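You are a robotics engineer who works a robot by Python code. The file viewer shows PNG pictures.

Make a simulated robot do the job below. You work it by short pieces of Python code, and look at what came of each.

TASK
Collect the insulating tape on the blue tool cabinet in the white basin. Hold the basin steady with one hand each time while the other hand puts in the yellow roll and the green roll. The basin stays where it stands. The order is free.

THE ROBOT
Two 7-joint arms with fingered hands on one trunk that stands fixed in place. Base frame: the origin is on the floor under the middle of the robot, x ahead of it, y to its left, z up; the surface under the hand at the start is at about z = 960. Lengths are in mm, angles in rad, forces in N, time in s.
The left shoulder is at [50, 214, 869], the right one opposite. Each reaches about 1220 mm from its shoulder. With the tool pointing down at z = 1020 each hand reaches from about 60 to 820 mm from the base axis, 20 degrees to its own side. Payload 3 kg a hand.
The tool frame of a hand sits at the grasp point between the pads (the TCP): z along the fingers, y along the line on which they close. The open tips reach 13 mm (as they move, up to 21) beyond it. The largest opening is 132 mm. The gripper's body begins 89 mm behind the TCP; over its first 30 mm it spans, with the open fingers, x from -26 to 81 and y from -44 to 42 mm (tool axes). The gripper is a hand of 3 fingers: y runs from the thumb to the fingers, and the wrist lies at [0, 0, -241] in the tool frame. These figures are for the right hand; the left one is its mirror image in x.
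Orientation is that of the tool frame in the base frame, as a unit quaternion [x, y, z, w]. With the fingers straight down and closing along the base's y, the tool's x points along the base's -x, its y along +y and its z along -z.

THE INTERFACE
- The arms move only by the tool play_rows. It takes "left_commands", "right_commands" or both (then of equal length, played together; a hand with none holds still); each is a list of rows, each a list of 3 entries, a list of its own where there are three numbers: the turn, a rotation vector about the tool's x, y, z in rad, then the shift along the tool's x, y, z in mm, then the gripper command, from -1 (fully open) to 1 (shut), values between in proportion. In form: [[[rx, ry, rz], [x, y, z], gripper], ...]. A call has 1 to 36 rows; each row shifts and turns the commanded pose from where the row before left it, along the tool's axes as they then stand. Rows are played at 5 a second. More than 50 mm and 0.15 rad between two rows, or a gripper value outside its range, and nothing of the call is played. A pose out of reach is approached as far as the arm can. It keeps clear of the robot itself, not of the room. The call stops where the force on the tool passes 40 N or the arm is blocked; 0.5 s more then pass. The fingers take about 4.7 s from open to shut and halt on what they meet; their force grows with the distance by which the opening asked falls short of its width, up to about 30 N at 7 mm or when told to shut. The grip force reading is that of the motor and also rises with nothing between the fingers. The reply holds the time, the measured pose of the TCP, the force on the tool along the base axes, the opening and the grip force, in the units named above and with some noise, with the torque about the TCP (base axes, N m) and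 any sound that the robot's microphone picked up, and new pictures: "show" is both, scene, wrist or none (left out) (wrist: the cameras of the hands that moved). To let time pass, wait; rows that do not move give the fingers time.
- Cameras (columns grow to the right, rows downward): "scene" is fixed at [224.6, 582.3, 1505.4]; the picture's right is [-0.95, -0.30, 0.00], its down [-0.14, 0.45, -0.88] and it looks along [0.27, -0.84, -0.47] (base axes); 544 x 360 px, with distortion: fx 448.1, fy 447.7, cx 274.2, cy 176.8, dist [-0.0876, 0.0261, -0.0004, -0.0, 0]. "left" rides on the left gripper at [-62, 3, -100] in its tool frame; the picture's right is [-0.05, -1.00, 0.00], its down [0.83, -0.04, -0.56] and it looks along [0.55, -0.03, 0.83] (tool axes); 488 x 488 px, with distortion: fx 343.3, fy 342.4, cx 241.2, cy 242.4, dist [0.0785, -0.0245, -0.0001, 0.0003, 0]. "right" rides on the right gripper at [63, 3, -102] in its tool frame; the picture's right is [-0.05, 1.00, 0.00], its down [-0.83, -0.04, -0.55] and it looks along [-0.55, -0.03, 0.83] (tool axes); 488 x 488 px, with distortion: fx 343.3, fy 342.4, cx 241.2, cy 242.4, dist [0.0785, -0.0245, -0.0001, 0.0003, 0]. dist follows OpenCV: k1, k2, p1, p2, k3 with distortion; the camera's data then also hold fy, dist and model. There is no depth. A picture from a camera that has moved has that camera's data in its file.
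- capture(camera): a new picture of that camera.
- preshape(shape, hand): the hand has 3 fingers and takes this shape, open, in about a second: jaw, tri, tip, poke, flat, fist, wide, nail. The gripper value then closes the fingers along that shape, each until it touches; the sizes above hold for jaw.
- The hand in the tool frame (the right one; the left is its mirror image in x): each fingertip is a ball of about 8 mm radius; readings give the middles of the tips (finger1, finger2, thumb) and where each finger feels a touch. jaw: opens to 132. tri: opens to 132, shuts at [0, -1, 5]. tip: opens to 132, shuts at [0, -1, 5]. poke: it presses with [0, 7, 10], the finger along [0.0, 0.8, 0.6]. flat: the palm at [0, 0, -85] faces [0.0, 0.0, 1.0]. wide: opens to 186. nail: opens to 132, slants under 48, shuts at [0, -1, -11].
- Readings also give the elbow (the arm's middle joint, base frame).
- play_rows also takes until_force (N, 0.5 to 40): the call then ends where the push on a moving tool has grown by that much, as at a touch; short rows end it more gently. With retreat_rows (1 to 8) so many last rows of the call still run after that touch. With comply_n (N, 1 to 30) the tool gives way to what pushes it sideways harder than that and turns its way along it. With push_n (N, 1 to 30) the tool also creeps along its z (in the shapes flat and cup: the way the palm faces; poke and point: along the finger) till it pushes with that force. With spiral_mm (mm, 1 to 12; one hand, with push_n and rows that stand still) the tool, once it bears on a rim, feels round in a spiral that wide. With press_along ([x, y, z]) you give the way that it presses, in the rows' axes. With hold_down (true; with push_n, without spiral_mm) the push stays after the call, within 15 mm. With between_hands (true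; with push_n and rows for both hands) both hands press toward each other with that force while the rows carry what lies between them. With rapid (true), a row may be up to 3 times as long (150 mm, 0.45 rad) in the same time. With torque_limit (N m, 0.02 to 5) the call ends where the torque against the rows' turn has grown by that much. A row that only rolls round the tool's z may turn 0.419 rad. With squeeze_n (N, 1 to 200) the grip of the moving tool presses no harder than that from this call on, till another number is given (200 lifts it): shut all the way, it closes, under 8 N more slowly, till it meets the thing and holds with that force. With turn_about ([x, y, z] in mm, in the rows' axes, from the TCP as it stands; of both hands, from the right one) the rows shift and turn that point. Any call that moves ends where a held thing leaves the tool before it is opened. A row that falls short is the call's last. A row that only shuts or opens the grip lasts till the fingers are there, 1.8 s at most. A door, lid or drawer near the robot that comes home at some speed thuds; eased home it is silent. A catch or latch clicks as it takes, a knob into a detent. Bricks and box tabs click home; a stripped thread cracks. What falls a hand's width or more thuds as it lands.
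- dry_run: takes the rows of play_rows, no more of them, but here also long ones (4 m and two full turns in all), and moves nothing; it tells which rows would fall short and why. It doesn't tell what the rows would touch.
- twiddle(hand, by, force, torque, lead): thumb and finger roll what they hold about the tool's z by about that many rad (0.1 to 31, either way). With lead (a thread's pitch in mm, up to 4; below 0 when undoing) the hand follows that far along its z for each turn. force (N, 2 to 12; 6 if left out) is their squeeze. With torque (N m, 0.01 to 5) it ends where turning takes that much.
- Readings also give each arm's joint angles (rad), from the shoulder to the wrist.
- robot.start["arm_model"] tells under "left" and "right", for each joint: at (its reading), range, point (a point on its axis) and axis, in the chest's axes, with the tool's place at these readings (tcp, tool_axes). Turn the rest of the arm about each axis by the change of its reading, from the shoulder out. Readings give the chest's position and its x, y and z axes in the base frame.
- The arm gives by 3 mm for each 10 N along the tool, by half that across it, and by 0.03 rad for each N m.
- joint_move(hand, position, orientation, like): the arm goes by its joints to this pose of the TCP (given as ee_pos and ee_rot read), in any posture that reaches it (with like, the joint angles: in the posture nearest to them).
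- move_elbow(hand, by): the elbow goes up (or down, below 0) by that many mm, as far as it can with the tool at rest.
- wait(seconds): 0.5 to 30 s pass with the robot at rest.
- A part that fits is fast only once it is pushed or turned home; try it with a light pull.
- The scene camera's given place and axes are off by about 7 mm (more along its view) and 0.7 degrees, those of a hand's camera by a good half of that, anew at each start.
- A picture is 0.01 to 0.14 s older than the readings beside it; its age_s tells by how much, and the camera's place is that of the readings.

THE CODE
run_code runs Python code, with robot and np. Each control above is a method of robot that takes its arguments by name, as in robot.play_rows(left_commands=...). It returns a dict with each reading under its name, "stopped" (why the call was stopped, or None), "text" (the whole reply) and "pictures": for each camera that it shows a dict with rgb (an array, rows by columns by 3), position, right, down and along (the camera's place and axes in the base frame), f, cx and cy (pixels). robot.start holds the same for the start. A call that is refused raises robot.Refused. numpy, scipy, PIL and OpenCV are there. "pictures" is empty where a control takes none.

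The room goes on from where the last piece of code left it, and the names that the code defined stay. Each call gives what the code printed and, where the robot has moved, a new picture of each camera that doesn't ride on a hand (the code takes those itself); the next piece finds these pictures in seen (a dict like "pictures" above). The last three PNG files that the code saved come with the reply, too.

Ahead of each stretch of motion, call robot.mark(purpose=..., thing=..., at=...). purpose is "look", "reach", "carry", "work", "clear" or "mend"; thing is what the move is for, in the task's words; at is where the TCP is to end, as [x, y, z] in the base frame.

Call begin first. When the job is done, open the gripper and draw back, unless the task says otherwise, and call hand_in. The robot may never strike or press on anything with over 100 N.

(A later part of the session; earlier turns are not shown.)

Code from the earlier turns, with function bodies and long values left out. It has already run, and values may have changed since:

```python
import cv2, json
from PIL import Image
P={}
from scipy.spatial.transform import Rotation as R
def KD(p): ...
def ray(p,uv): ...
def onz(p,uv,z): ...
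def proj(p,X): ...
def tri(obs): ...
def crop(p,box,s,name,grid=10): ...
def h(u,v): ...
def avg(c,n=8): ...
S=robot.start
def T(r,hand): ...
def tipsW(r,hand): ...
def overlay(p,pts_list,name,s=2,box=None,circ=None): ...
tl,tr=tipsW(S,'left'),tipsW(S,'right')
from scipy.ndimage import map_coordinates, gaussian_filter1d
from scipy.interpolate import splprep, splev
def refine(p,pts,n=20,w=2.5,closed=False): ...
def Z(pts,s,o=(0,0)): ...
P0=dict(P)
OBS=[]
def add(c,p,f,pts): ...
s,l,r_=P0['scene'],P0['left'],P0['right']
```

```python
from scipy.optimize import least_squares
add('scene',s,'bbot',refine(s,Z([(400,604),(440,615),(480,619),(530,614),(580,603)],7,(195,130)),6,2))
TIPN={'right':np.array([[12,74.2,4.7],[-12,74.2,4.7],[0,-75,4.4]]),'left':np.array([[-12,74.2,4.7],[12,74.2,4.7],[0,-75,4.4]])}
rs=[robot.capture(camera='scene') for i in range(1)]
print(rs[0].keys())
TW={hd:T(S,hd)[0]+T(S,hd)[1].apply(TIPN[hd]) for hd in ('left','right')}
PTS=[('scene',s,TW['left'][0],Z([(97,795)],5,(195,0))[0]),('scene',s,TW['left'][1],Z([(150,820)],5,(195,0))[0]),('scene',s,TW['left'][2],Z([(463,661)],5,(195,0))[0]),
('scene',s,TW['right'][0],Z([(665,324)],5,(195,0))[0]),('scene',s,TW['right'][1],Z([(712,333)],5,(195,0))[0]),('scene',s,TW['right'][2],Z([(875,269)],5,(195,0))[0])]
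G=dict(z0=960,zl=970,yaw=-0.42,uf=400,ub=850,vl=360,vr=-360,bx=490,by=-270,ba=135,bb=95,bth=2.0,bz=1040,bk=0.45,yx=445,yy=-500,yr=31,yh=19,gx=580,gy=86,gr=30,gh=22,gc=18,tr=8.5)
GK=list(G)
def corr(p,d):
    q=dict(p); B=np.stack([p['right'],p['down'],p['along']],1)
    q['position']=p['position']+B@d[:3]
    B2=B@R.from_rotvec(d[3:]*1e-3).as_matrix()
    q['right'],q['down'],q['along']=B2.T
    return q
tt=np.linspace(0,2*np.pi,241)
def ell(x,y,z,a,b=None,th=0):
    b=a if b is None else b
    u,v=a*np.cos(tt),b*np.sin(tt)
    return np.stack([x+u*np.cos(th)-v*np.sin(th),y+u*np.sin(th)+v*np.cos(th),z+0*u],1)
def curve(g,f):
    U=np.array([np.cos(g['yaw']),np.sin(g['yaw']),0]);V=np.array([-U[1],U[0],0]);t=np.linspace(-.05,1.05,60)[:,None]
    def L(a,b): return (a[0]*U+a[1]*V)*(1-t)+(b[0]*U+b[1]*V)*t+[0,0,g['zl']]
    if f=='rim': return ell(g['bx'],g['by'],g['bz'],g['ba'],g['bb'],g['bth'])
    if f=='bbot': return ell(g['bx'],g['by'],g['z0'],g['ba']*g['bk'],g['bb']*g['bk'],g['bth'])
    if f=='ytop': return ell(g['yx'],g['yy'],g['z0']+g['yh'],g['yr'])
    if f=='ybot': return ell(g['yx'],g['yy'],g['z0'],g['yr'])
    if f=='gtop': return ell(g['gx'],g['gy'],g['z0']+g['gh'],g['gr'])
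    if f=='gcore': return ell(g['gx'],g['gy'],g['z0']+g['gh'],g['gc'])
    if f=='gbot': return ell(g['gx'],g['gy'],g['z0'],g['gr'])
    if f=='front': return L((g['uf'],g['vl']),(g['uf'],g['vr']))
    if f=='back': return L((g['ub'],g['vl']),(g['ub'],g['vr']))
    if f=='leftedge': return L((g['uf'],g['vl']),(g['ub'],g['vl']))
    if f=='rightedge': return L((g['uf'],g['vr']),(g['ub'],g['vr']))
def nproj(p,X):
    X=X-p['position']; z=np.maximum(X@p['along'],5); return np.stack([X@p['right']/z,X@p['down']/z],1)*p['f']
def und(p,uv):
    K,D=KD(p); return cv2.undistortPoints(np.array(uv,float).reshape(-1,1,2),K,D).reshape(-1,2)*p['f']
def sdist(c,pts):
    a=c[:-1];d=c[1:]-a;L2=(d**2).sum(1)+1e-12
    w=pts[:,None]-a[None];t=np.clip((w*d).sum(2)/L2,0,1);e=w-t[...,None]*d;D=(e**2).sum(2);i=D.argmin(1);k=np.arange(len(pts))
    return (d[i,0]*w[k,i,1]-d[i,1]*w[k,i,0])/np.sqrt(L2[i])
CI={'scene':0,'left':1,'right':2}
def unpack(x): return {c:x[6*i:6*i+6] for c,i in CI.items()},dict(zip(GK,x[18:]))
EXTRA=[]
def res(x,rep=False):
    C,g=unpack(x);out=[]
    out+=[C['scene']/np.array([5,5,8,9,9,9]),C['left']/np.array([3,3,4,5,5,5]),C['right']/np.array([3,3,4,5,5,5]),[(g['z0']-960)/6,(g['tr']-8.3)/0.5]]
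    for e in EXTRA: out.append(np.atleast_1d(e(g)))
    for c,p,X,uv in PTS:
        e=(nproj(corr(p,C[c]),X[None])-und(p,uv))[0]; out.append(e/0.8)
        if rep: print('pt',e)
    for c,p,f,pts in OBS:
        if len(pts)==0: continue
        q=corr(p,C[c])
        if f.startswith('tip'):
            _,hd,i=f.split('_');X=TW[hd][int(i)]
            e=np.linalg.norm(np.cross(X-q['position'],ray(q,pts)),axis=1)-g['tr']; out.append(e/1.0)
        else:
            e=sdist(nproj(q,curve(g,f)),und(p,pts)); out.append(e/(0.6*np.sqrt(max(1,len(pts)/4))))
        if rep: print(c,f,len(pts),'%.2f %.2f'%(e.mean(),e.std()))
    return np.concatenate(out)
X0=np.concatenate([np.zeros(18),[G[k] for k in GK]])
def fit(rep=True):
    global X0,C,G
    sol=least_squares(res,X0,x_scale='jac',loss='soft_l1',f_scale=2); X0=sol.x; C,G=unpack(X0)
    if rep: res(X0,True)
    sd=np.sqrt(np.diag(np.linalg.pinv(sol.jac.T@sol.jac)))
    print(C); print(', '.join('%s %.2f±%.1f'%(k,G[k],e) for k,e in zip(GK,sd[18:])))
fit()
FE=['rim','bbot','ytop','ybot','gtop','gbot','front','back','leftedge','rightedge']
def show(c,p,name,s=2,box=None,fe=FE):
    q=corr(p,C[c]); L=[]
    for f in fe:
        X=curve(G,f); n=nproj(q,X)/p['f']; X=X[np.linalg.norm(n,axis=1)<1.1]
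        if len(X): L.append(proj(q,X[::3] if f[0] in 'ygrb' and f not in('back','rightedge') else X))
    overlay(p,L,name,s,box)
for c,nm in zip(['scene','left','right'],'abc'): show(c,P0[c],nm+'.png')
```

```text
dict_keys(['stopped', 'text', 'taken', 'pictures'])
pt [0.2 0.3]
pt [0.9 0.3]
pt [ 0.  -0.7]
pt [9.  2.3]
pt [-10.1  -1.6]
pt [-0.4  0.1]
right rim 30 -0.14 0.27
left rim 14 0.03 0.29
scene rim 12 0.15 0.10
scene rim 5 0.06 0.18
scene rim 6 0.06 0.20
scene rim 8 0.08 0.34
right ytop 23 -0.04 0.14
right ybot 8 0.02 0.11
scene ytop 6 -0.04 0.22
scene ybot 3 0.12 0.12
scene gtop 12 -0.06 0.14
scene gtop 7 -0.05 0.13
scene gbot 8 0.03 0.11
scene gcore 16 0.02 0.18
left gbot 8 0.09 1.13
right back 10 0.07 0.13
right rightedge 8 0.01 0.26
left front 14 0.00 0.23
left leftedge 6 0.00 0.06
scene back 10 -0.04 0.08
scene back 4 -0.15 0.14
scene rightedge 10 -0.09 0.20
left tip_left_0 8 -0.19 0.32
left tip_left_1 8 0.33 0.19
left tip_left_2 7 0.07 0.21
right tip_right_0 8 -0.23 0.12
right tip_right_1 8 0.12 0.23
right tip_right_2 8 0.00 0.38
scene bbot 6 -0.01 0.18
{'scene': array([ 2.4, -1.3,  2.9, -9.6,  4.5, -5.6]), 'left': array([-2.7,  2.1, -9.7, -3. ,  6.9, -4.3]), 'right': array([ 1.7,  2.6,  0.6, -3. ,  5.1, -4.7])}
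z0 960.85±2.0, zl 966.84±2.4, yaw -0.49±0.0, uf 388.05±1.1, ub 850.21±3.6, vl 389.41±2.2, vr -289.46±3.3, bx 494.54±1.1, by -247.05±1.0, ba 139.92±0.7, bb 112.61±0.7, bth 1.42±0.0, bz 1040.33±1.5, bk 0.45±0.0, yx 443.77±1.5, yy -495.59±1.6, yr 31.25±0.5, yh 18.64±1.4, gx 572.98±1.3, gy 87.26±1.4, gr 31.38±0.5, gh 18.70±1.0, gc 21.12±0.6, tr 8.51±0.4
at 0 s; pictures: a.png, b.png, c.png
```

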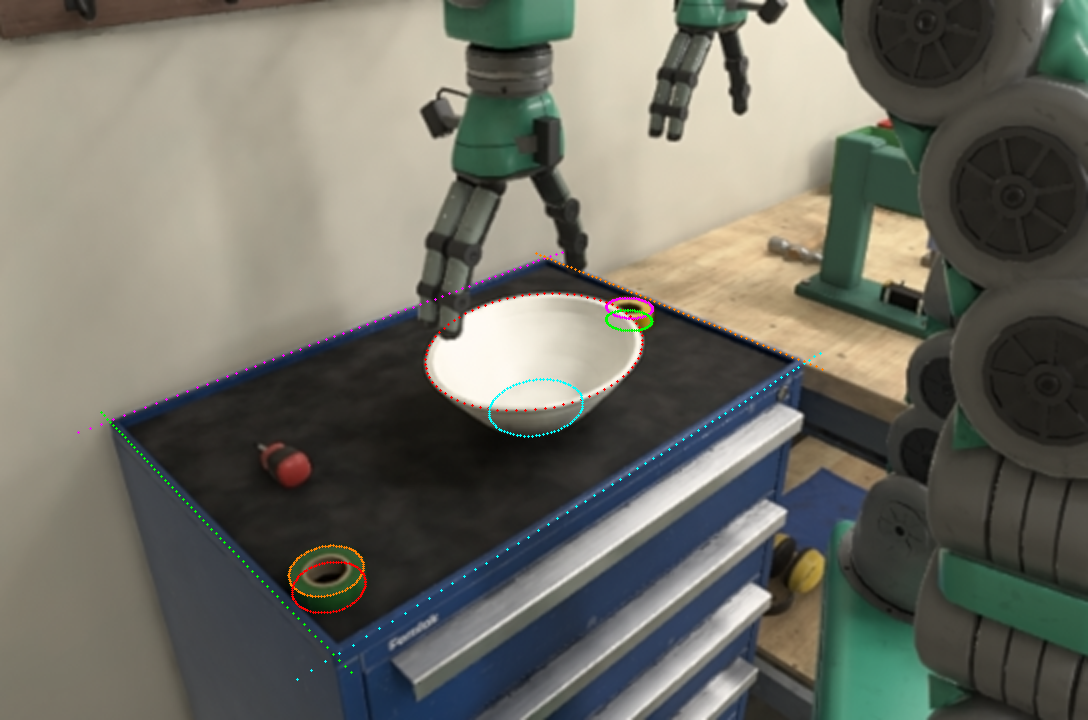

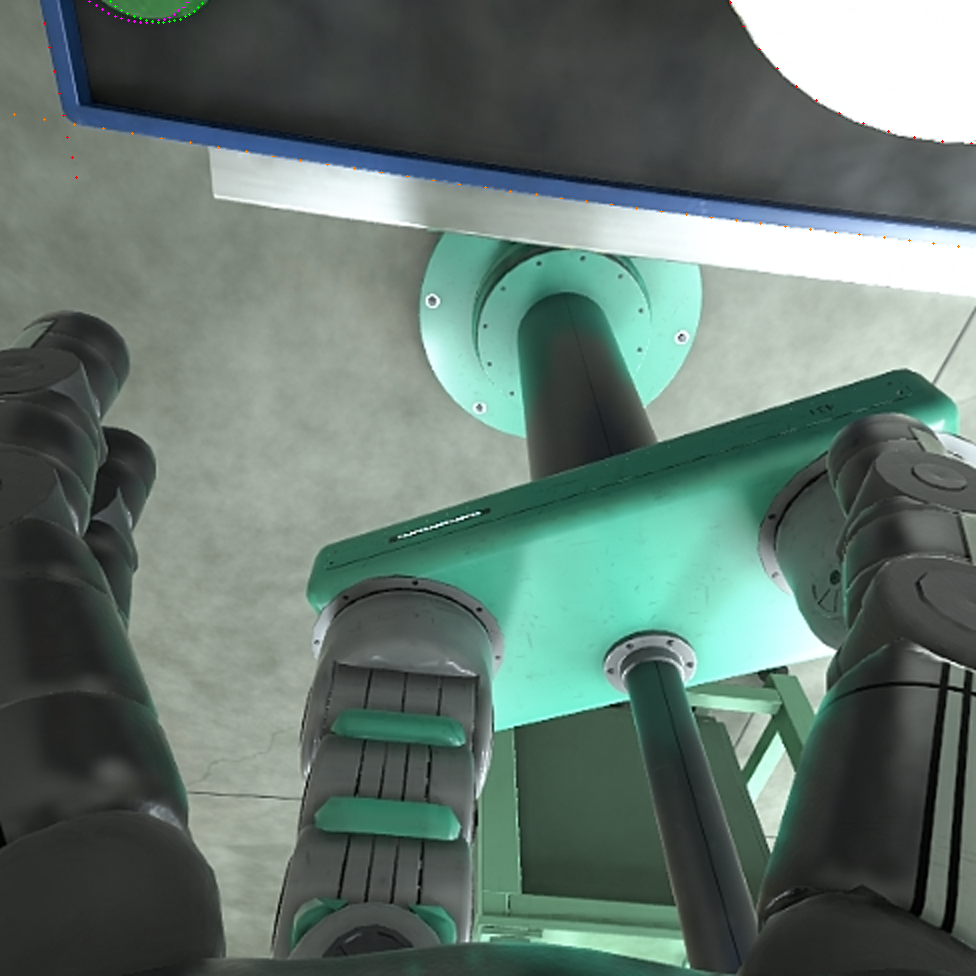

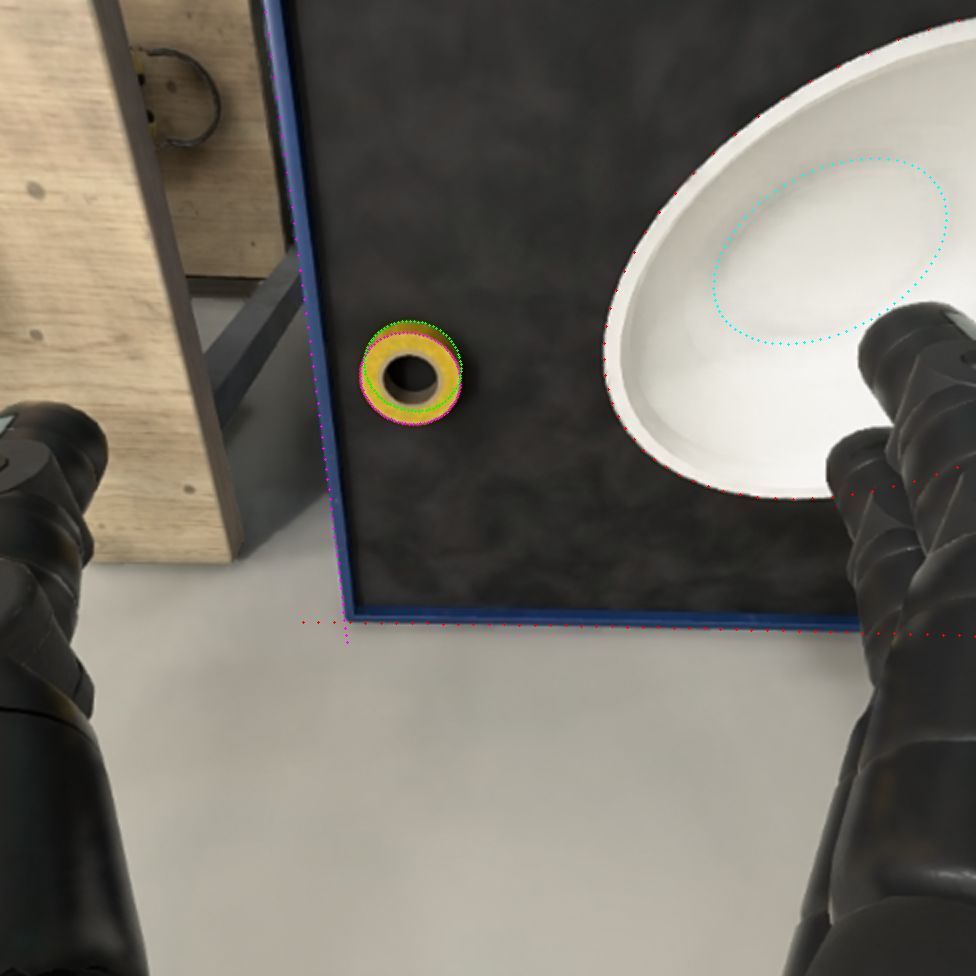

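```python
PTS[3],PTS[4]=(PTS[3][0],PTS[3][1],TW['right'][1],PTS[3][3]),(PTS[4][0],PTS[4][1],TW['right'][0],PTS[4][3])
i=[k for k,o in enumerate(OBS) if o[0]=='left' and o[2]=='gbot'][0]
o=OBS.pop(i); add('left',l,'gtop',o[3][:3]); add('left',l,'gbot',o[3][-3:])
fit(False)
def enh(p,lo,hi):
    q=dict(p); g=p['rgb'].astype(float).mean(2); g=np.clip((g-lo)/(hi-lo),0,1)*255; q['rgb']=np.repeat(g[...,None],3,2).astype(np.uint8); return q
def hp(p,sig=5,gain=14):
    q=dict(p); g=p['rgb'].astype(float).mean(2); g=cv2.GaussianBlur(g,(0,0),0.8)-cv2.GaussianBlur(g,(0,0),sig); q['rgb']=np.repeat(np.clip(128+gain*g,0,255)[...,None],3,2).astype(np.uint8); return q
crop(hp(r_),(290,0,488,260),4,'a.png',20)
crop(hp(s,3,10),(195,130,345,230),7,'b.png')
sil=np.vstack([refine(s,Z([(215,487),(280,533),(350,583),(400,604)],7,(195,130)),10,2),refine(s,Z([(580,603),(660,560),(730,497),(790,440)],7,(195,130)),10,2),[o for o in OBS if o[2]=='bbot'][0][3]])
q=corr(s,C['scene'])
def kof(X):
    d=X[:,:2]-[G['bx'],G['by']];c_,s_=np.cos(G['bth']),np.sin(G['bth'])
    return np.hypot((d[:,0]*c_+d[:,1]*s_)/G['ba'],(-d[:,0]*s_+d[:,1]*c_)/G['bb'])
for dz in range(0,80,5):
    k=kof(onz(q,sil,G['z0']+dz)); print(dz,'%.3f %.3f %.3f'%(k[:10].min(),k[10:20].min(),k.min()))
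overlay(s,[sil],'c.png',7,(195,130,345,230))
```

```text
{'scene': array([ 1.8, -1.6,  5.6, -9.9,  5. , -5.6]), 'left': array([ -2.1,   2.4, -10.2,  -2.2,   4.1,  -5.6]), 'right': array([ 1.9,  2.7,  0.6, -3.1,  4.1, -4.8])}
z0 959.59±2.0, zl 966.09±2.4, yaw -0.49±0.0, uf 388.18±1.0, ub 851.12±3.5, vl 390.93±2.1, vr -290.10±3.2, bx 494.51±1.0, by -247.22±0.9, ba 140.00±0.7, bb 112.40±0.7, bth 1.43±0.0, bz 1040.33±1.5, bk 0.44±0.0, yx 444.21±1.5, yy -496.21±1.6, yr 31.29±0.5, yh 19.16±1.4, gx 573.78±1.3, gy 84.94±1.2, gr 31.21±0.5, gh 18.74±0.9, gc 21.11±0.6, tr 8.37±0.4
0 0.432 0.439 0.427
5 0.484 0.485 0.481
10 0.530 0.530 0.530
15 0.575 0.574 0.574
20 0.614 0.613 0.613
25 0.647 0.652 0.647
30 0.681 0.687 0.681
35 0.718 0.719 0.718
40 0.745 0.752 0.745
45 0.762 0.784 0.762
50 0.784 0.819 0.784
55 0.810 0.846 0.810
60 0.840 0.875 0.840
65 0.873 0.907 0.873
70 0.909 0.942 0.909
75 0.948 0.980 0.948
at 0 s; pictures: a.png, b.png, c.png
```

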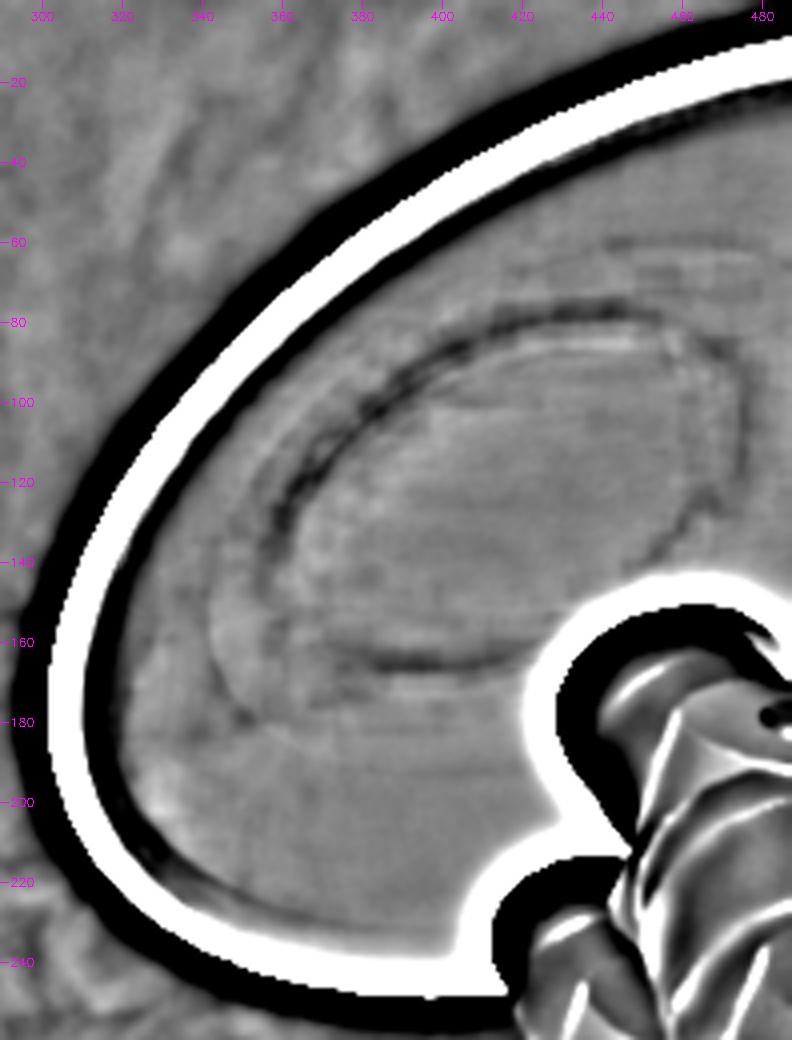

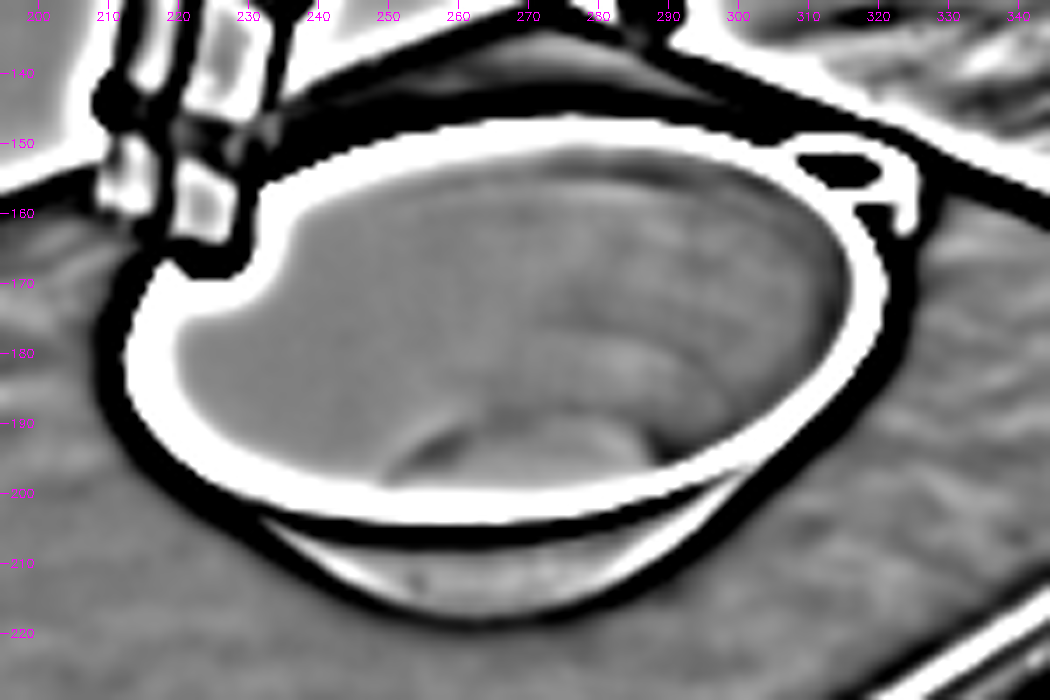

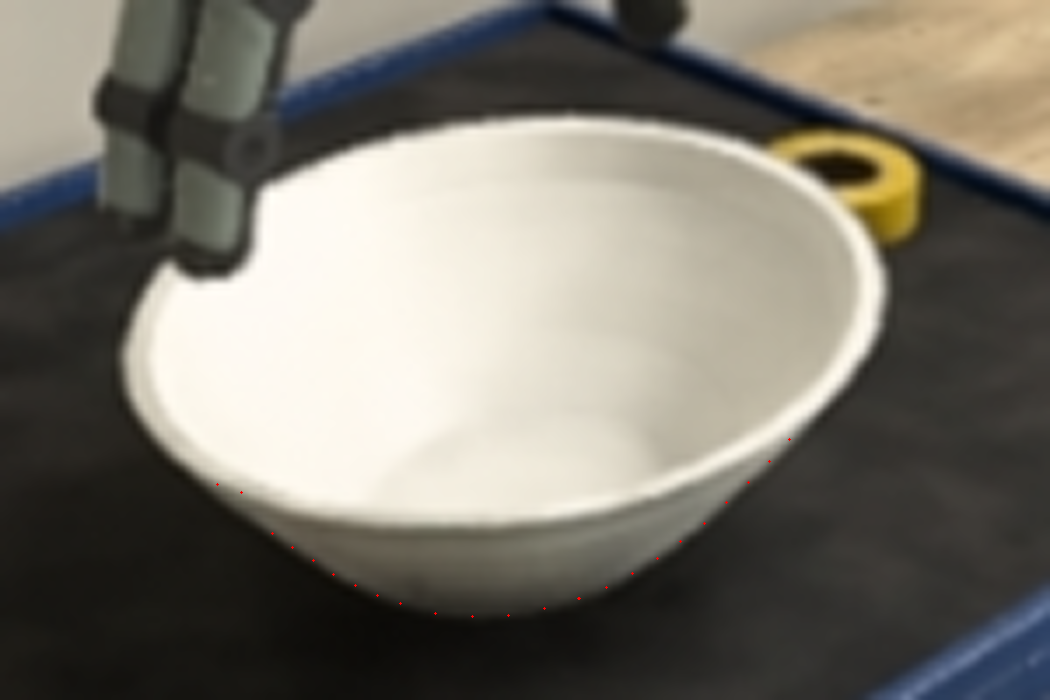

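```python
qs,qr=corr(s,C['scene']),corr(r_,C['right'])
feat={'inner':(refine(s,Z([(520,127),(620,128),(720,145),(810,195),(856,280)],7,(195,130)),8,1.0),refine(r_,Z([(950,48),(850,83),(760,140),(680,215),(635,290),(622,360),(640,420)],2),12,2)),
'band':(Z([(520,180),(600,180),(680,190),(750,215),(810,270)],7,(195,130)),Z([(122,720),(130,800),(175,858),(250,905),(330,925),(150,570),(600,150),(750,100)],4,(290,0))),
'floor':(Z([(375,485),(420,448),(480,422),(560,410),(620,420),(652,450)],7,(195,130)),Z([(275,530),(330,440),(420,365),(520,320),(620,312),(700,335),(748,400),(740,470),(470,665),(380,660)],4,(290,0)))}
for n,(a,b) in feat.items():
    print(n)
    for z in {'inner':(1036,1040,1044),'band':(1015,1020,1025,1030),'floor':(960,964,968,972)}[n]:
        print(z,np.round(kof(onz(qs,a,z))*100,1),np.round(kof(onz(qr,b,z))*100,1))
AM=S['arm_model'];CH=np.array([0,0,953.])
def fk(hd,qj,allp=False):
    m=AM[hd];M=np.eye(4);pts=[]
    for a,p,q0,qq in zip(m['axis'],m['point'],m['at'],qj):
        pts.append(M[:3,:3]@p+M[:3,3]+CH)
        Rm=R.from_rotvec(np.array(a)*(qq-q0)).as_matrix();A=np.eye(4);A[:3,:3]=Rm;A[:3,3]=p-Rm@p;M=M@A
    pos=M[:3,:3]@m['tcp']+M[:3,3]+CH;Rt=R.from_matrix(M[:3,:3]@np.array(m['tool_axes']).T)
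    return (pos,Rt,np.array(pts)) if allp else (pos,Rt)
def ik(hd,pos,Rt,q0):
    rg=np.array(AM[hd]['range']);q0=np.clip(q0,rg[:,0]+1e-4,rg[:,1]-1e-4);w=np.linalg.norm(AM[hd]['axis'],axis=1)
    def f(q):
        p,r=fk(hd,q);return np.concatenate([p-pos,300*(r*Rt.inv()).as_rotvec(),2*w*(q-q0)])
    so=least_squares(f,q0,bounds=(rg[:,0],rg[:,1]));return so.x,np.linalg.norm(so.fun[:6])
def ori(ydeg,tilt=0):
    a=np.radians(ydeg);t=np.radians(tilt);n=np.array([np.cos(a),np.sin(a),0]);up=np.array([0,0,1.])
    z=-up*np.cos(t)-n*np.sin(t);y=n*np.cos(t)-up*np.sin(t)
    return R.from_matrix(np.stack([np.cross(y,z),y,z],1))
def wall(phi,k,z):
    ph=np.radians(phi);A=np.array([np.cos(G['bth']),np.sin(G['bth']),0]);B=np.array([-A[1],A[0],0])
    p=np.array([G['bx'],G['by'],z])+k*(G['ba']*np.cos(ph)*A+G['bb']*np.sin(ph)*B)
    n=np.cos(ph)/G['ba']*A+np.sin(ph)/G['bb']*B
    return p,np.degrees(np.arctan2(n[1],n[0])),1/np.linalg.norm(n)
np.set_printoptions(precision=2,suppress=True)
for hd,phis in (('left',(0,20,40,60)),('right',(180,160,140,120))):
    for ph in phis:
        p,n,hh=wall(ph,.87,1022);q,e=ik(hd,p,ori(n,35),np.array(S[hd+'_joint angles'])*(1 if hd=='left' else np.array([1,1,1,1,1,1,-1])))
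        print(hd,ph,p,round(n),round(hh),q,round(e,1),fk(hd,q,True)[2][[3,5]].round().tolist())
```

```text
inner
1036 [95.5 93.8] [93.1 92.7 92.6 92.4 92.2 91.7 93.1 93.1 93.6 94.1]
1040 [93.1 93.2] [93.8 93.6 93.6 93.6 93.4 92.8 94.1 93.8 93.9 93.8]
1044 [91. 93.] [94.5 94.5 94.6 94.7 94.5 93.9 95.  94.5 94.2 93.6]
band
1015 [101.9 101.2 100.8  98.4  91.8] [84.2 89.2 91.1 93.  93.5 80.9 86.1 88.5]
1020 [94.2 93.7 94.1 92.8 88.5] [84.5 88.8 90.1 91.3 91.2 82.1 87.  88.9]
1025 [86.5 86.3 87.4 87.5 85.7] [84.9 88.6 89.2 89.7 89.  83.3 88.  89.4]
1030 [78.8 78.9 81.  82.5 83.3] [85.4 88.4 88.4 88.2 86.9 84.5 89.  90. ]
floor
960 [43.6 45.  47.5 50.6 51.1 46.4] [44.6 44.  44.6 45.8 46.1 47.3 48.3 47.7 40.6 38.9]
964 [41.2 40.9 42.5 45.6 47.  43.8] [45.6 45.4 46.  46.8 46.5 46.9 47.1 45.9 38.9 38.1]
968 [39.3 37.  37.5 40.7 43.2 41.6] [46.7 46.8 47.3 47.7 46.8 46.6 45.9 44.2 37.2 37.3]
972 [38.  33.4 32.5 35.9 39.6 40. ] [47.8 48.2 48.6 48.7 47.3 46.4 44.8 42.5 35.6 36.6]
left 0 [ 512.06 -126.69 1022.  ] 82 140 [-0.52  0.19  0.21  0.31  0.28  0.4   1.6 ] 0.0 [[385.0, 147.0, 1374.0], [532.0, 10.0, 1220.0]]
left 20 [ 477.91 -129.14 1022.  ] 106 136 [-0.54  0.16  0.18  0.41  0.29  0.23  1.97] 0.0 [[351.0, 143.0, 1412.0], [440.0, 4.0, 1220.0]]
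left 40 [ 445.75 -145.83 1022.  ] 128 126 [-0.57  0.14  0.04  0.46  0.46  0.12  2.36] 0.1 [[303.0, 76.0, 1439.0], [361.0, -37.0, 1220.0]]
left 60 [ 419.48 -174.75 1022.  ] 147 118 [-0.53  0.11 -0.25  0.46  0.83  0.14  2.74] 0.1 [[194.0, -21.0, 1434.0], [304.0, -99.0, 1220.0]]
right 180 [ 476.96 -367.74 1022.  ] -98 140 [0.55 0.19 0.16 0.31 0.25 0.54 1.01] 0.0 [[277.0, -445.0, 1379.0], [457.0, -505.0, 1220.0]]
right 160 [ 444.92 -355.66 1022.  ] -123 136 [0.57 0.14 0.26 0.41 0.15 0.39 1.31] 0.0 [[204.0, -461.0, 1403.0], [370.0, -472.0, 1220.0]]
right 140 [ 418.86 -330.49 1022.  ] -145 126 [0.56 0.11 0.3  0.49 0.05 0.23 1.68] 0.1 [[164.0, -458.0, 1417.0], [306.0, -411.0, 1220.0]]
right 120 [ 401.93 -295.28 1022.  ] -163 118 [0.47 0.1  0.26 0.56 0.05 0.07 2.08] 0.1 [[188.0, -428.0, 1434.0], [269.0, -335.0, 1220.0]]
at 0 s; pictures: none, as the robot has not moved
```

```python
from scipy.spatial.transform import Slerp
from math import comb
def gv(w): return float(np.clip(1-2*w/132,-1,1))
def ease(n,a=0.3,b=0.3):
    t=(np.arange(n)+.5)/n; v=np.minimum(1,np.minimum(t/a if a else 1,(1-t)/b if b else 1))*np.ones(n); return np.cumsum(v)/v.sum()
def path(ctrl,R0,R1,n,w,rspan=(0,1),e=(0.3,0.3)):
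    ctrl=np.array(ctrl,float);m=len(ctrl)-1;u=np.linspace(0,1,400)[:,None]
    c=sum(comb(m,i)*u**i*(1-u)**(m-i)*ctrl[i] for i in range(m+1))
    L=np.r_[0,np.cumsum(np.linalg.norm(np.diff(c,axis=0),axis=1))]+np.linspace(0,1e-9,400);ss=ease(n,*e)
    ps=np.stack([np.interp(ss*L[-1],L,c[:,k]) for k in range(3)],1)
    sl=Slerp([0,1],R.concatenate([R0,R1]));rr=np.clip((ss-rspan[0])/(rspan[1]-rspan[0]),0,1)
    return [(ps[i],sl(rr[i]),w(ss[i]) if callable(w) else w) for i in range(n)]
def rows(p,Rt,seq):
    out=[]
    for p2,R2,w in seq:
        out.append([(Rt.inv()*R2).as_rotvec().tolist(),Rt.inv().apply(p2-p).tolist(),gv(w)]);p,Rt=p2,R2
    return out
def lim(rw): return round(max(np.linalg.norm(r[0]) for r in rw),3),round(max(np.linalg.norm(r[1]) for r in rw),1)
last=S
pL,RL=T(last,'left');pR,RR=T(last,'right')
pw,n,_=wall(10,.87,1022);RLh=ori(n,35);zL=RLh.apply([0,0,1]);Lhold=pw-5*zL;Lpre=Lhold-55*zL
RRy=ori(1);Ygr=np.array([G['yx'],G['yy'],G['z0']+14+12]);Ypre=Ygr+[0,0,55]
rl=rows(pL,RL,path([pL,Lpre-60*zL,Lpre],RL,RLh,13,lambda s:132-82*min(1,s*1.2)))
rr=rows(pR,RR,path([pR,Ypre+[0,0,110],Ypre],RR,RRy,13,lambda s:132-46*min(1,s*1.2)))
print(Lhold,Lpre,n,Ypre,lim(rl),lim(rr))
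d=robot.dry_run(left_commands=rl,right_commands=rr);print(d)
```

```text
[ 494.79 -123.21 1026.1 ] [ 492.53  -91.75 1071.15] 94.10093309312481 [ 444.21 -496.21 1040.59] (np.float64(0.086), np.float64(19.8)) (np.float64(0.124), np.float64(29.8))
{'stopped': None, 'text': 'every row is in reach\nleft fingertips at the last pose, as now bent (base frame): [[500.0, -33.0, 1025.0], [476.0, -35.0, 1025.0], [497.0, -155.0, 1111.0]]\nright fingertips at the last pose, as now bent (base frame): [[516.0, -482.0, 1036.0], [517.0, -506.0, 1036.0], [368.0, -497.0, 1037.0]]', 'every row is in reach': '', 'left fingertips at the last pose, as now bent (base frame)': [[500.0, -33.0, 1025.0], [476.0, -35.0, 1025.0], [497.0, -155.0, 1111.0]], 'right fingertips at the last pose, as now bent (base frame)': [[516.0, -482.0, 1036.0], [517.0, -506.0, 1036.0], [368.0, -497.0, 1037.0]], 'pictures': {}}
at 0 s; pictures: scene
```

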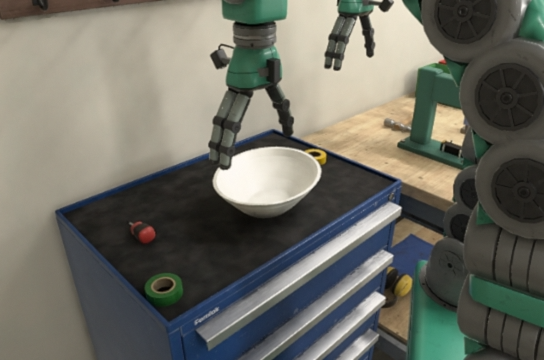

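```python
rl=rows(pL,RL,path([pL,Lpre-60*zL,Lpre],RL,RLh,14,lambda s:132-82*min(1,s*1.2+.1)))
rr=rows(pR,RR,path([pR,Ypre+[0,0,110],Ypre],RR,RRy,14,lambda s:132-46*min(1,s*1.2+.1)))
robot.mark(purpose='reach',thing='white basin (left hand) and yellow roll (right hand)',at=Lhold.tolist())
last=robot.play_rows(left_commands=rl,right_commands=rr);print(last['text'])
S1=last;P1={c:avg(c,4) for c in ('scene','left','right')}
show('left',P1['left'],'a.png');show('right',P1['right'],'b.png')
overlay(corr(P1['scene'],C['scene']),[],'c.png',s=4,box=(170,40,420,240),circ=[(x,8.4) for x in list(tipsW(last,'left'))+list(tipsW(last,'right'))])
```

```text
clock: 3.2
left_ee_pos: [491.8, -91.4, 1071.5]
left_ee_rot: [-0.033, 0.953, -0.301, 0.013]
left_wrist_force: [-0.2, 0.3, -0.1]
left_ft_torque: [0.0, 0.01, 0.02]
left_grip_width: 49.0
left_grasp_force: 0.0
left_shape: jaw
left_fingertips: [[-12.0, 32.4, 5.0], [11.9, 32.9, 4.3], [0.1, -34.1, 4.6]]
left_joint angles: [-0.443, 0.051, 0.201, 0.45, 0.202, 0.309, 1.868]
left_elbow: [294.1, 205.0, 1416.7]
right_ee_pos: [443.5, -494.7, 1041.1]
right_ee_rot: [0.7, 0.714, 0.0, -0.001]
right_wrist_force: [-0.3, 0.3, -0.8]
right_ft_torque: [-0.01, -0.04, 0.02]
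right_grip_width: 84.3
right_grasp_force: 0.0
right_shape: jaw
right_fingertips: [[11.5, 51.3, 5.4], [-11.9, 51.7, 4.6], [0.6, -52.7, 3.4]]
right_joint angles: [0.819, 0.073, -0.182, 0.393, 0.361, 0.452, -0.838]
right_elbow: [286.1, -325.7, 1426.6]
left joints allow a turn about the tool's z of: [5.411, -1.571]
right joints allow a turn about the tool's z of: [4.189, -2.618]
chest position: [0.5, -0.6, 953.0]
chest axes: [[1.0, 0.0, 0.0], [0.0, 1.0, 0.0], [0.0, 0.0, 1.0]]
at 3 s; pictures: scene, a.png, b.png, c.png
```

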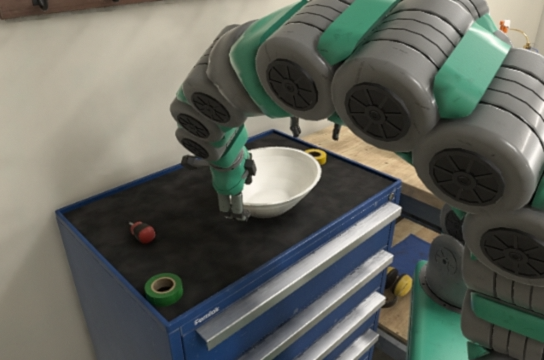

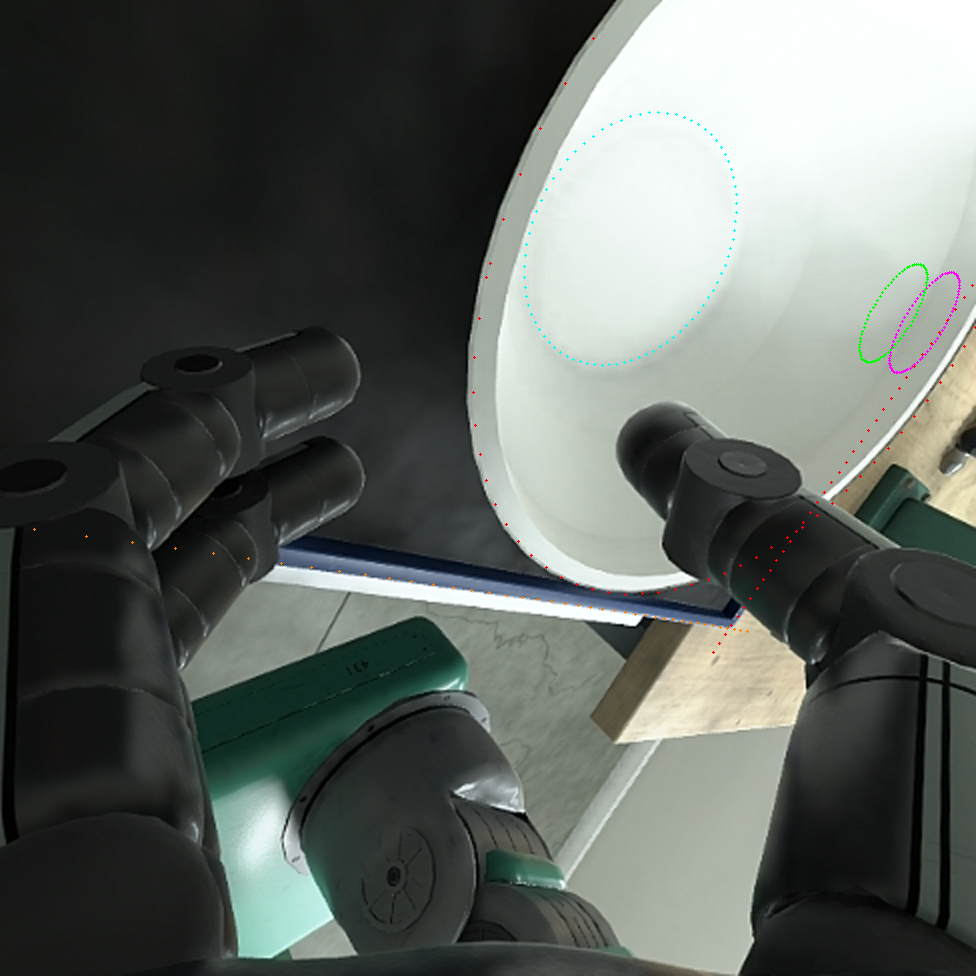

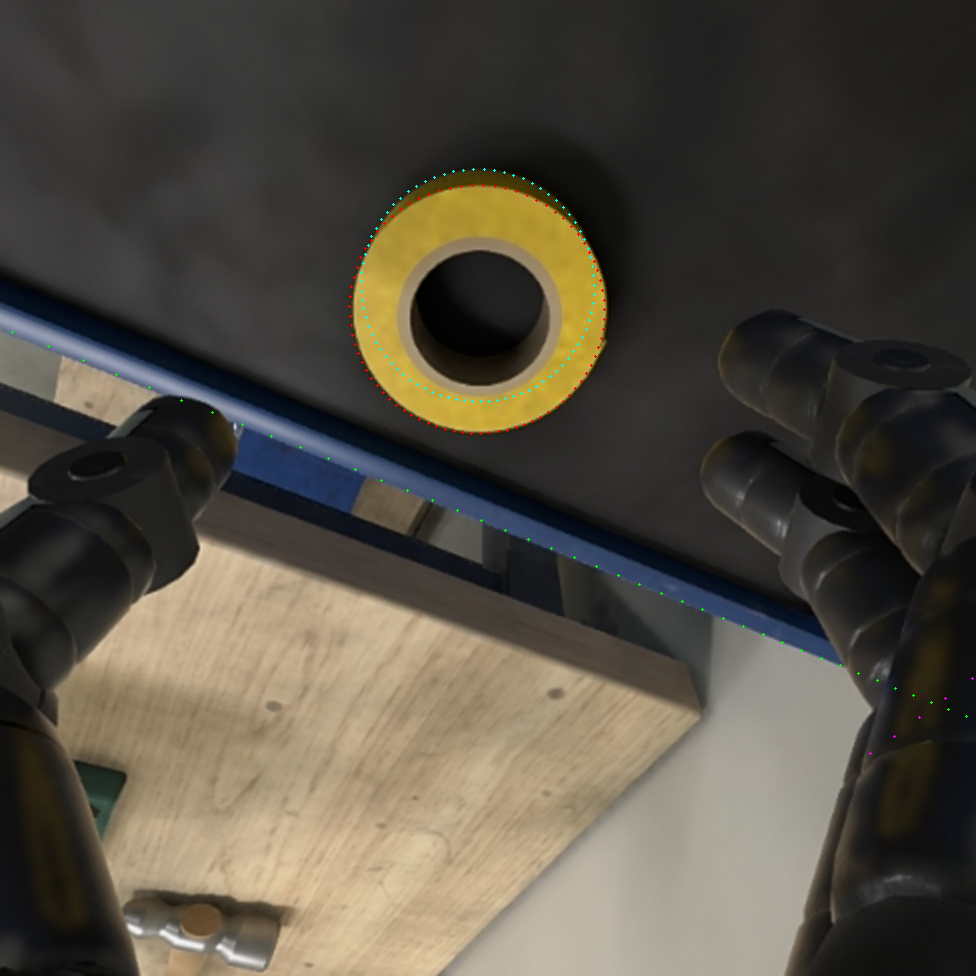

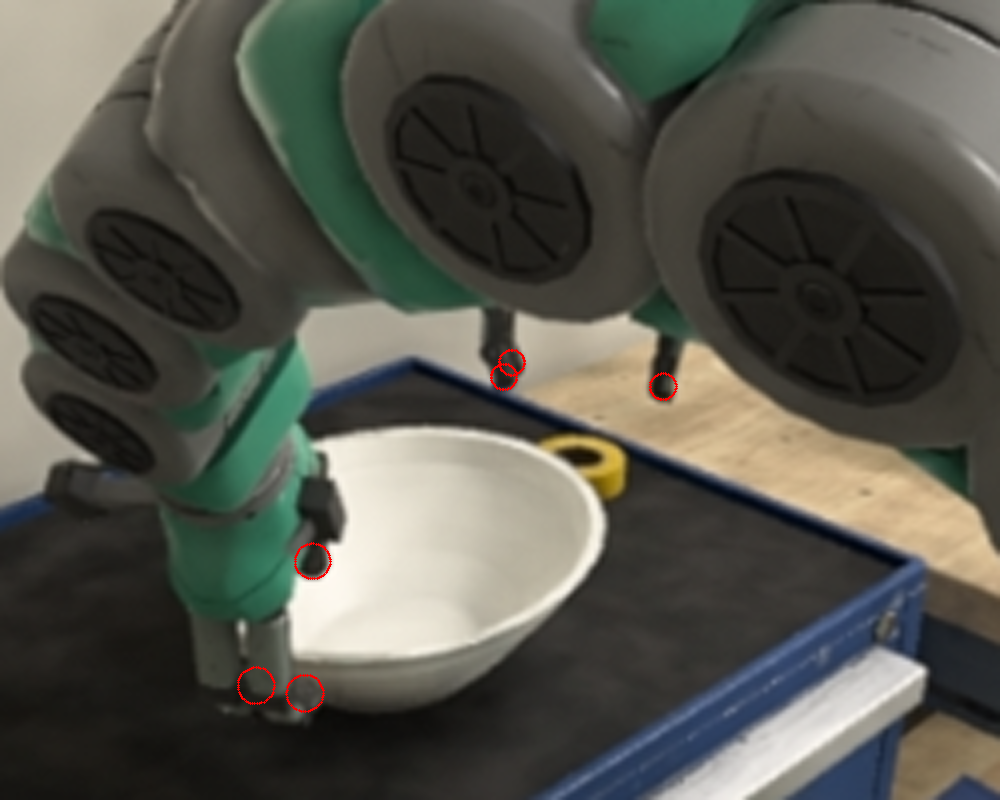

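```python
l1,r1=P1['left'],P1['right']
add('left',l1,'rim',refine(l1,Z([(610,8),(565,76),(520,160),(485,260),(468,400),(480,495),(520,560),(600,594),(680,584)],2),30,2))
add('left',l1,'rim',refine(l1,Z([(840,490),(900,425),(950,350),(972,305)],2),8,2))
def auto(c,p,f,idx,w=2.5):
    uv=proj(corr(p,C[c]),curve(G,f))[idx]; return refine(p,uv,len(uv),w)
add('right',r1,'ytop',auto('right',r1,'ytop',np.arange(0,240,8),2))
add('right',r1,'ybot',refine(r1,Z([(410,189),(445,174),(480,170),(520,177),(550,194)],2),8,2))
add('right',r1,'rightedge',refine(r1,Z([(5,330),(70,357),(145,388)],2),5,2))
add('right',r1,'rightedge',refine(r1,Z([(720,617),(780,641),(830,661)],2),5,2))
fit(False)
def toolplane(c,p,r,uv,x):
    q=corr(p,C[c]);pos,Rt=T(r,c);o=Rt.inv().apply(q['position']-pos);d=Rt.inv().apply(ray(q,Z(uv,2)));return o+d*((x-o[0])/d[:,:1])
print('L finger1 joints',toolplane('left',l1,S1,[(198,364),(141,372),(252,362),(32,474),(120,470)],-21.5))
print('L thumb joints',toolplane('left',l1,S1,[(743,463),(683,460),(801,478),(940,590)],-9.5))
print('R finger1 joints',toolplane('right',r1,S1,[(902,360),(835,355),(970,372)],21.5))
print('R thumb joints',toolplane('right',r1,S1,[(95,465),(30,487),(167,455)],9.5))
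ql=corr(l1,C['left'])
inner=refine(l1,Z([(655,8),(590,100),(535,210),(503,320),(498,420),(520,510),(570,562),(640,577)],2),14,3)
print('inner k',kof(onz(ql,inner,G['bz'])))
for z in (1022,1025,1028): print(z,kof(onz(ql,Z([(520,490),(560,528),(600,541),(650,540)],2),z)))
for z in (960,964,968): print(z,kof(onz(ql,Z([(700,125),(735,170),(744,230),(725,300),(680,355),(620,377),(570,370)],2),z)))
crop(hp(l1,4,14),(220,0,488,310),3,'a.png',20)
```

```text
{'scene': array([  3.71,  -3.2 ,   2.71, -13.06,   3.44,  -8.95]), 'left': array([-2.25,  1.42, -9.36, -4.96,  6.68, -6.92]), 'right': array([ 1.91,  2.42,  1.48, -1.52,  3.75, -6.28])}
z0 956.96±1.2, zl 963.97±1.4, yaw -0.49±0.0, uf 387.91±0.8, ub 850.61±1.8, vl 389.42±1.6, vr -292.89±1.9, bx 494.26±0.5, by -247.33±0.5, ba 139.73±0.4, bb 112.51±0.4, bth 1.43±0.0, bz 1038.11±0.7, bk 0.43±0.0, yx 444.58±0.4, yy -496.67±0.5, yr 31.47±0.3, yh 19.06±1.0, gx 573.11±0.9, gy 85.38±0.8, gr 31.47±0.5, gh 18.81±0.9, gc 21.20±0.6, tr 8.90±0.4
L finger1 joints [[-21.5   45.28 -13.7 ]
 [-21.5   51.81 -17.53]
 [-21.5   38.06 -11.8 ]
 [-21.5   52.67 -44.16]
 [-21.5   44.25 -42.52]]
L thumb joints [[ -9.5  -39.77 -13.72]
 [ -9.5  -30.05 -13.73]
 [ -9.5  -47.68 -17.42]
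 [ -9.5  -55.25 -42.46]]
R finger1 joints [[ 21.5   55.77 -19.07]
 [ 21.5   48.79 -16.55]
 [ 21.5   61.35 -23.37]]
R thumb joints [[  9.5  -52.22 -17.1 ]
 [  9.5  -58.37 -22.28]
 [  9.5  -42.99 -14.99]]
inner k [0.94 0.94 0.94 0.94 0.94 0.94 0.94 0.94 0.94 0.94 0.94 0.94 0.94 0.94]
1022 [0.89 0.9  0.9  0.89]
1025 [0.9  0.9  0.89 0.87]
1028 [0.9  0.89 0.88 0.85]
960 [0.43 0.45 0.49 0.53 0.54 0.5  0.47]
964 [0.43 0.42 0.44 0.49 0.5  0.47 0.47]
968 [0.42 0.4  0.4  0.44 0.47 0.46 0.47]
at 3 s; pictures: a.png
```

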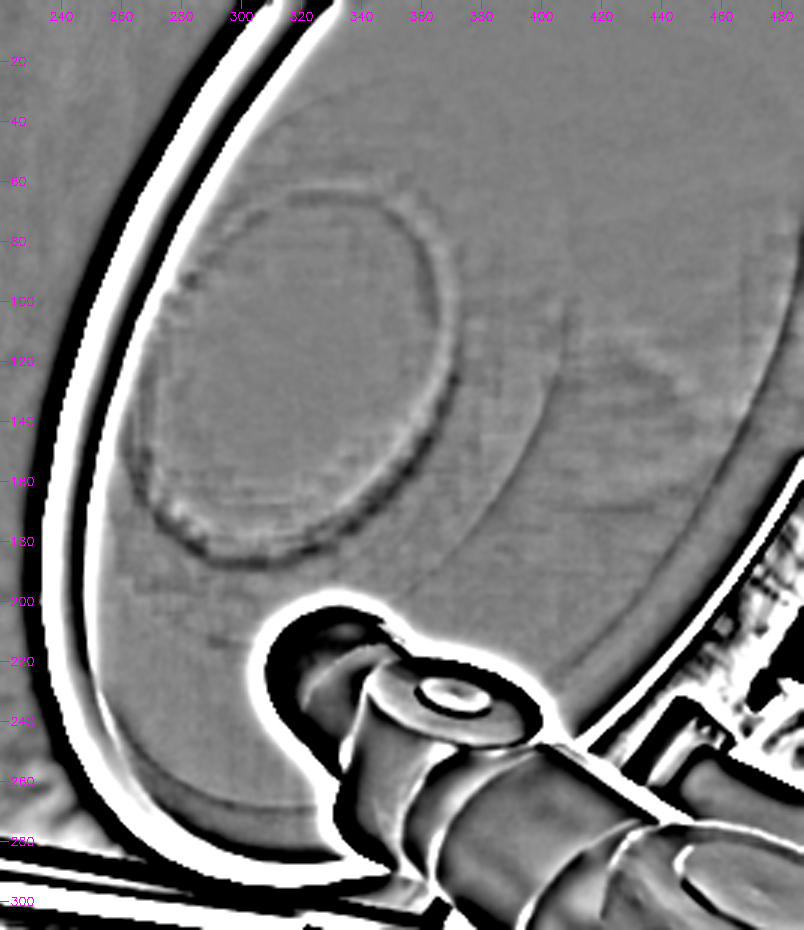

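```python
rings={'floor':[(130,480),(150,530),(200,560),(250,565),(320,550),(380,505),(430,440),(455,380),(462,310)],
'r2':[(565,320),(555,400),(520,470),(480,525),(420,580),(250,150),(300,102)],
'r3':[(120,720),(160,780),(230,805),(310,805),(570,665),(650,595),(720,470),(780,300)]}
for nme,pts in rings.items():
    zs=np.arange(950,1038,.5);ks=[kof(onz(ql,Z(pts,3,(220,0)),z)) for z in zs];i=np.argmin([k.std() for k in ks]);print(nme,zs[i],np.round(ks[i]*100,1))
q=corr(s,C['scene'])
sil2=np.vstack([sil[2:],refine(s,Z([(790,440),(810,422),(830,402)],7,(195,130)),4,2)])
print([(z,round(float(kof(onz(q,sil2,z)).min()),3)) for z in range(958,1040,8)])
```

```text
floor 963.5 [46.9 48.6 47.6 46.8 48.1 47.8 47.9 47.5 45.7]
r2 984.5 [58.8 63.  62.4 61.6 59.9 60.6 62.2]
r3 1023.0 [87.7 89.9 88.5 86.9 86.3 94.1 88.2 84.3]
[(958, 0.435), (966, 0.519), (974, 0.588), (982, 0.646), (990, 0.702), (998, 0.756), (1006, 0.809), (1014, 0.855), (1022, 0.902), (1030, 0.953), (1038, 1.002)]
at 3 s; pictures: none, as the robot has not moved
```

```python
pL,RL=T(last,'left');pR,RR=T(last,'right')
pw,n,_=wall(10,.878,1021);RLh=ori(n,35);zL=RLh.apply([0,0,1]);Lhold=pw-4.6*zL
Ygr=np.array([G['yx']+1.0,G['yy'],974.5])
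sl=path([pL,Lhold],RL,RLh,7,lambda s:49-21*s);sr=path([pR,Ygr],RR,RRy,7,lambda s:84-4*min(1,3*s))
robot.mark(purpose='reach',thing='white basin (left hand) and yellow roll (right hand)',at=Lhold.tolist())
last=robot.play_rows(left_commands=rows(pL,RL,sl),right_commands=rows(pR,RR,sr))
def brief(r):
    print('stopped',r['stopped']);print('\n'.join(x for x in r['text'].split('\n') if not any(k in x for k in('chest','elbow','allow'))))
brief(last);print(Lhold,Ygr)
def still(g,n): return [[[0,0,0],[0,0,0],g] for i in range(n)]
if last['stopped'] is None and np.linalg.norm(last['left_wrist_force'])<3 and np.linalg.norm(last['right_wrist_force'])<3:
    last=robot.play_rows(left_commands=still(1,1),right_commands=still(1,1),squeeze_n=10);brief(last)
P2={c:avg(c,2) for c in ('left','right')}
show('left',P2['left'],'a.png');show('right',P2['right'],'b.png')
```

```text
stopped None
clock: 5.1
left_ee_pos: [494.9, -123.0, 1025.8]
left_ee_rot: [-0.033, 0.953, -0.301, 0.011]
left_wrist_force: [-0.5, 0.9, 0.8]
left_ft_torque: [0.0, -0.01, -0.01]
left_grip_width: 28.5
left_grasp_force: 0.1
left_shape: jaw
left_fingertips: [[-11.2, 22.3, 5.3], [11.6, 22.7, 5.0], [-0.2, -22.3, 4.3]]
left_joint angles: [-0.492, 0.075, 0.204, 0.466, 0.222, 0.262, 1.845]
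right_ee_pos: [446.5, -497.5, 988.0]
right_ee_rot: [0.701, 0.712, 0.024, 0.016]
right_wrist_force: [-3.5, 1.1, 36.8]
right_ft_torque: [0.61, -1.71, 0.08]
right_grip_width: 77.7
right_grasp_force: 0.1
right_shape: jaw
right_fingertips: [[11.9, 45.7, 2.4], [-12.5, 48.2, 5.2], [-1.2, -49.4, 4.3]]
right_touch: [[16.0, 46.1, 11.8], -, -]
right_joint angles: [0.775, 0.08, -0.147, 0.438, 0.363, 0.377, -0.869]
[ 494.32 -122.66 1024.77] [ 445.58 -496.67  974.5 ]
at 5 s; pictures: scene, a.png, b.png
```

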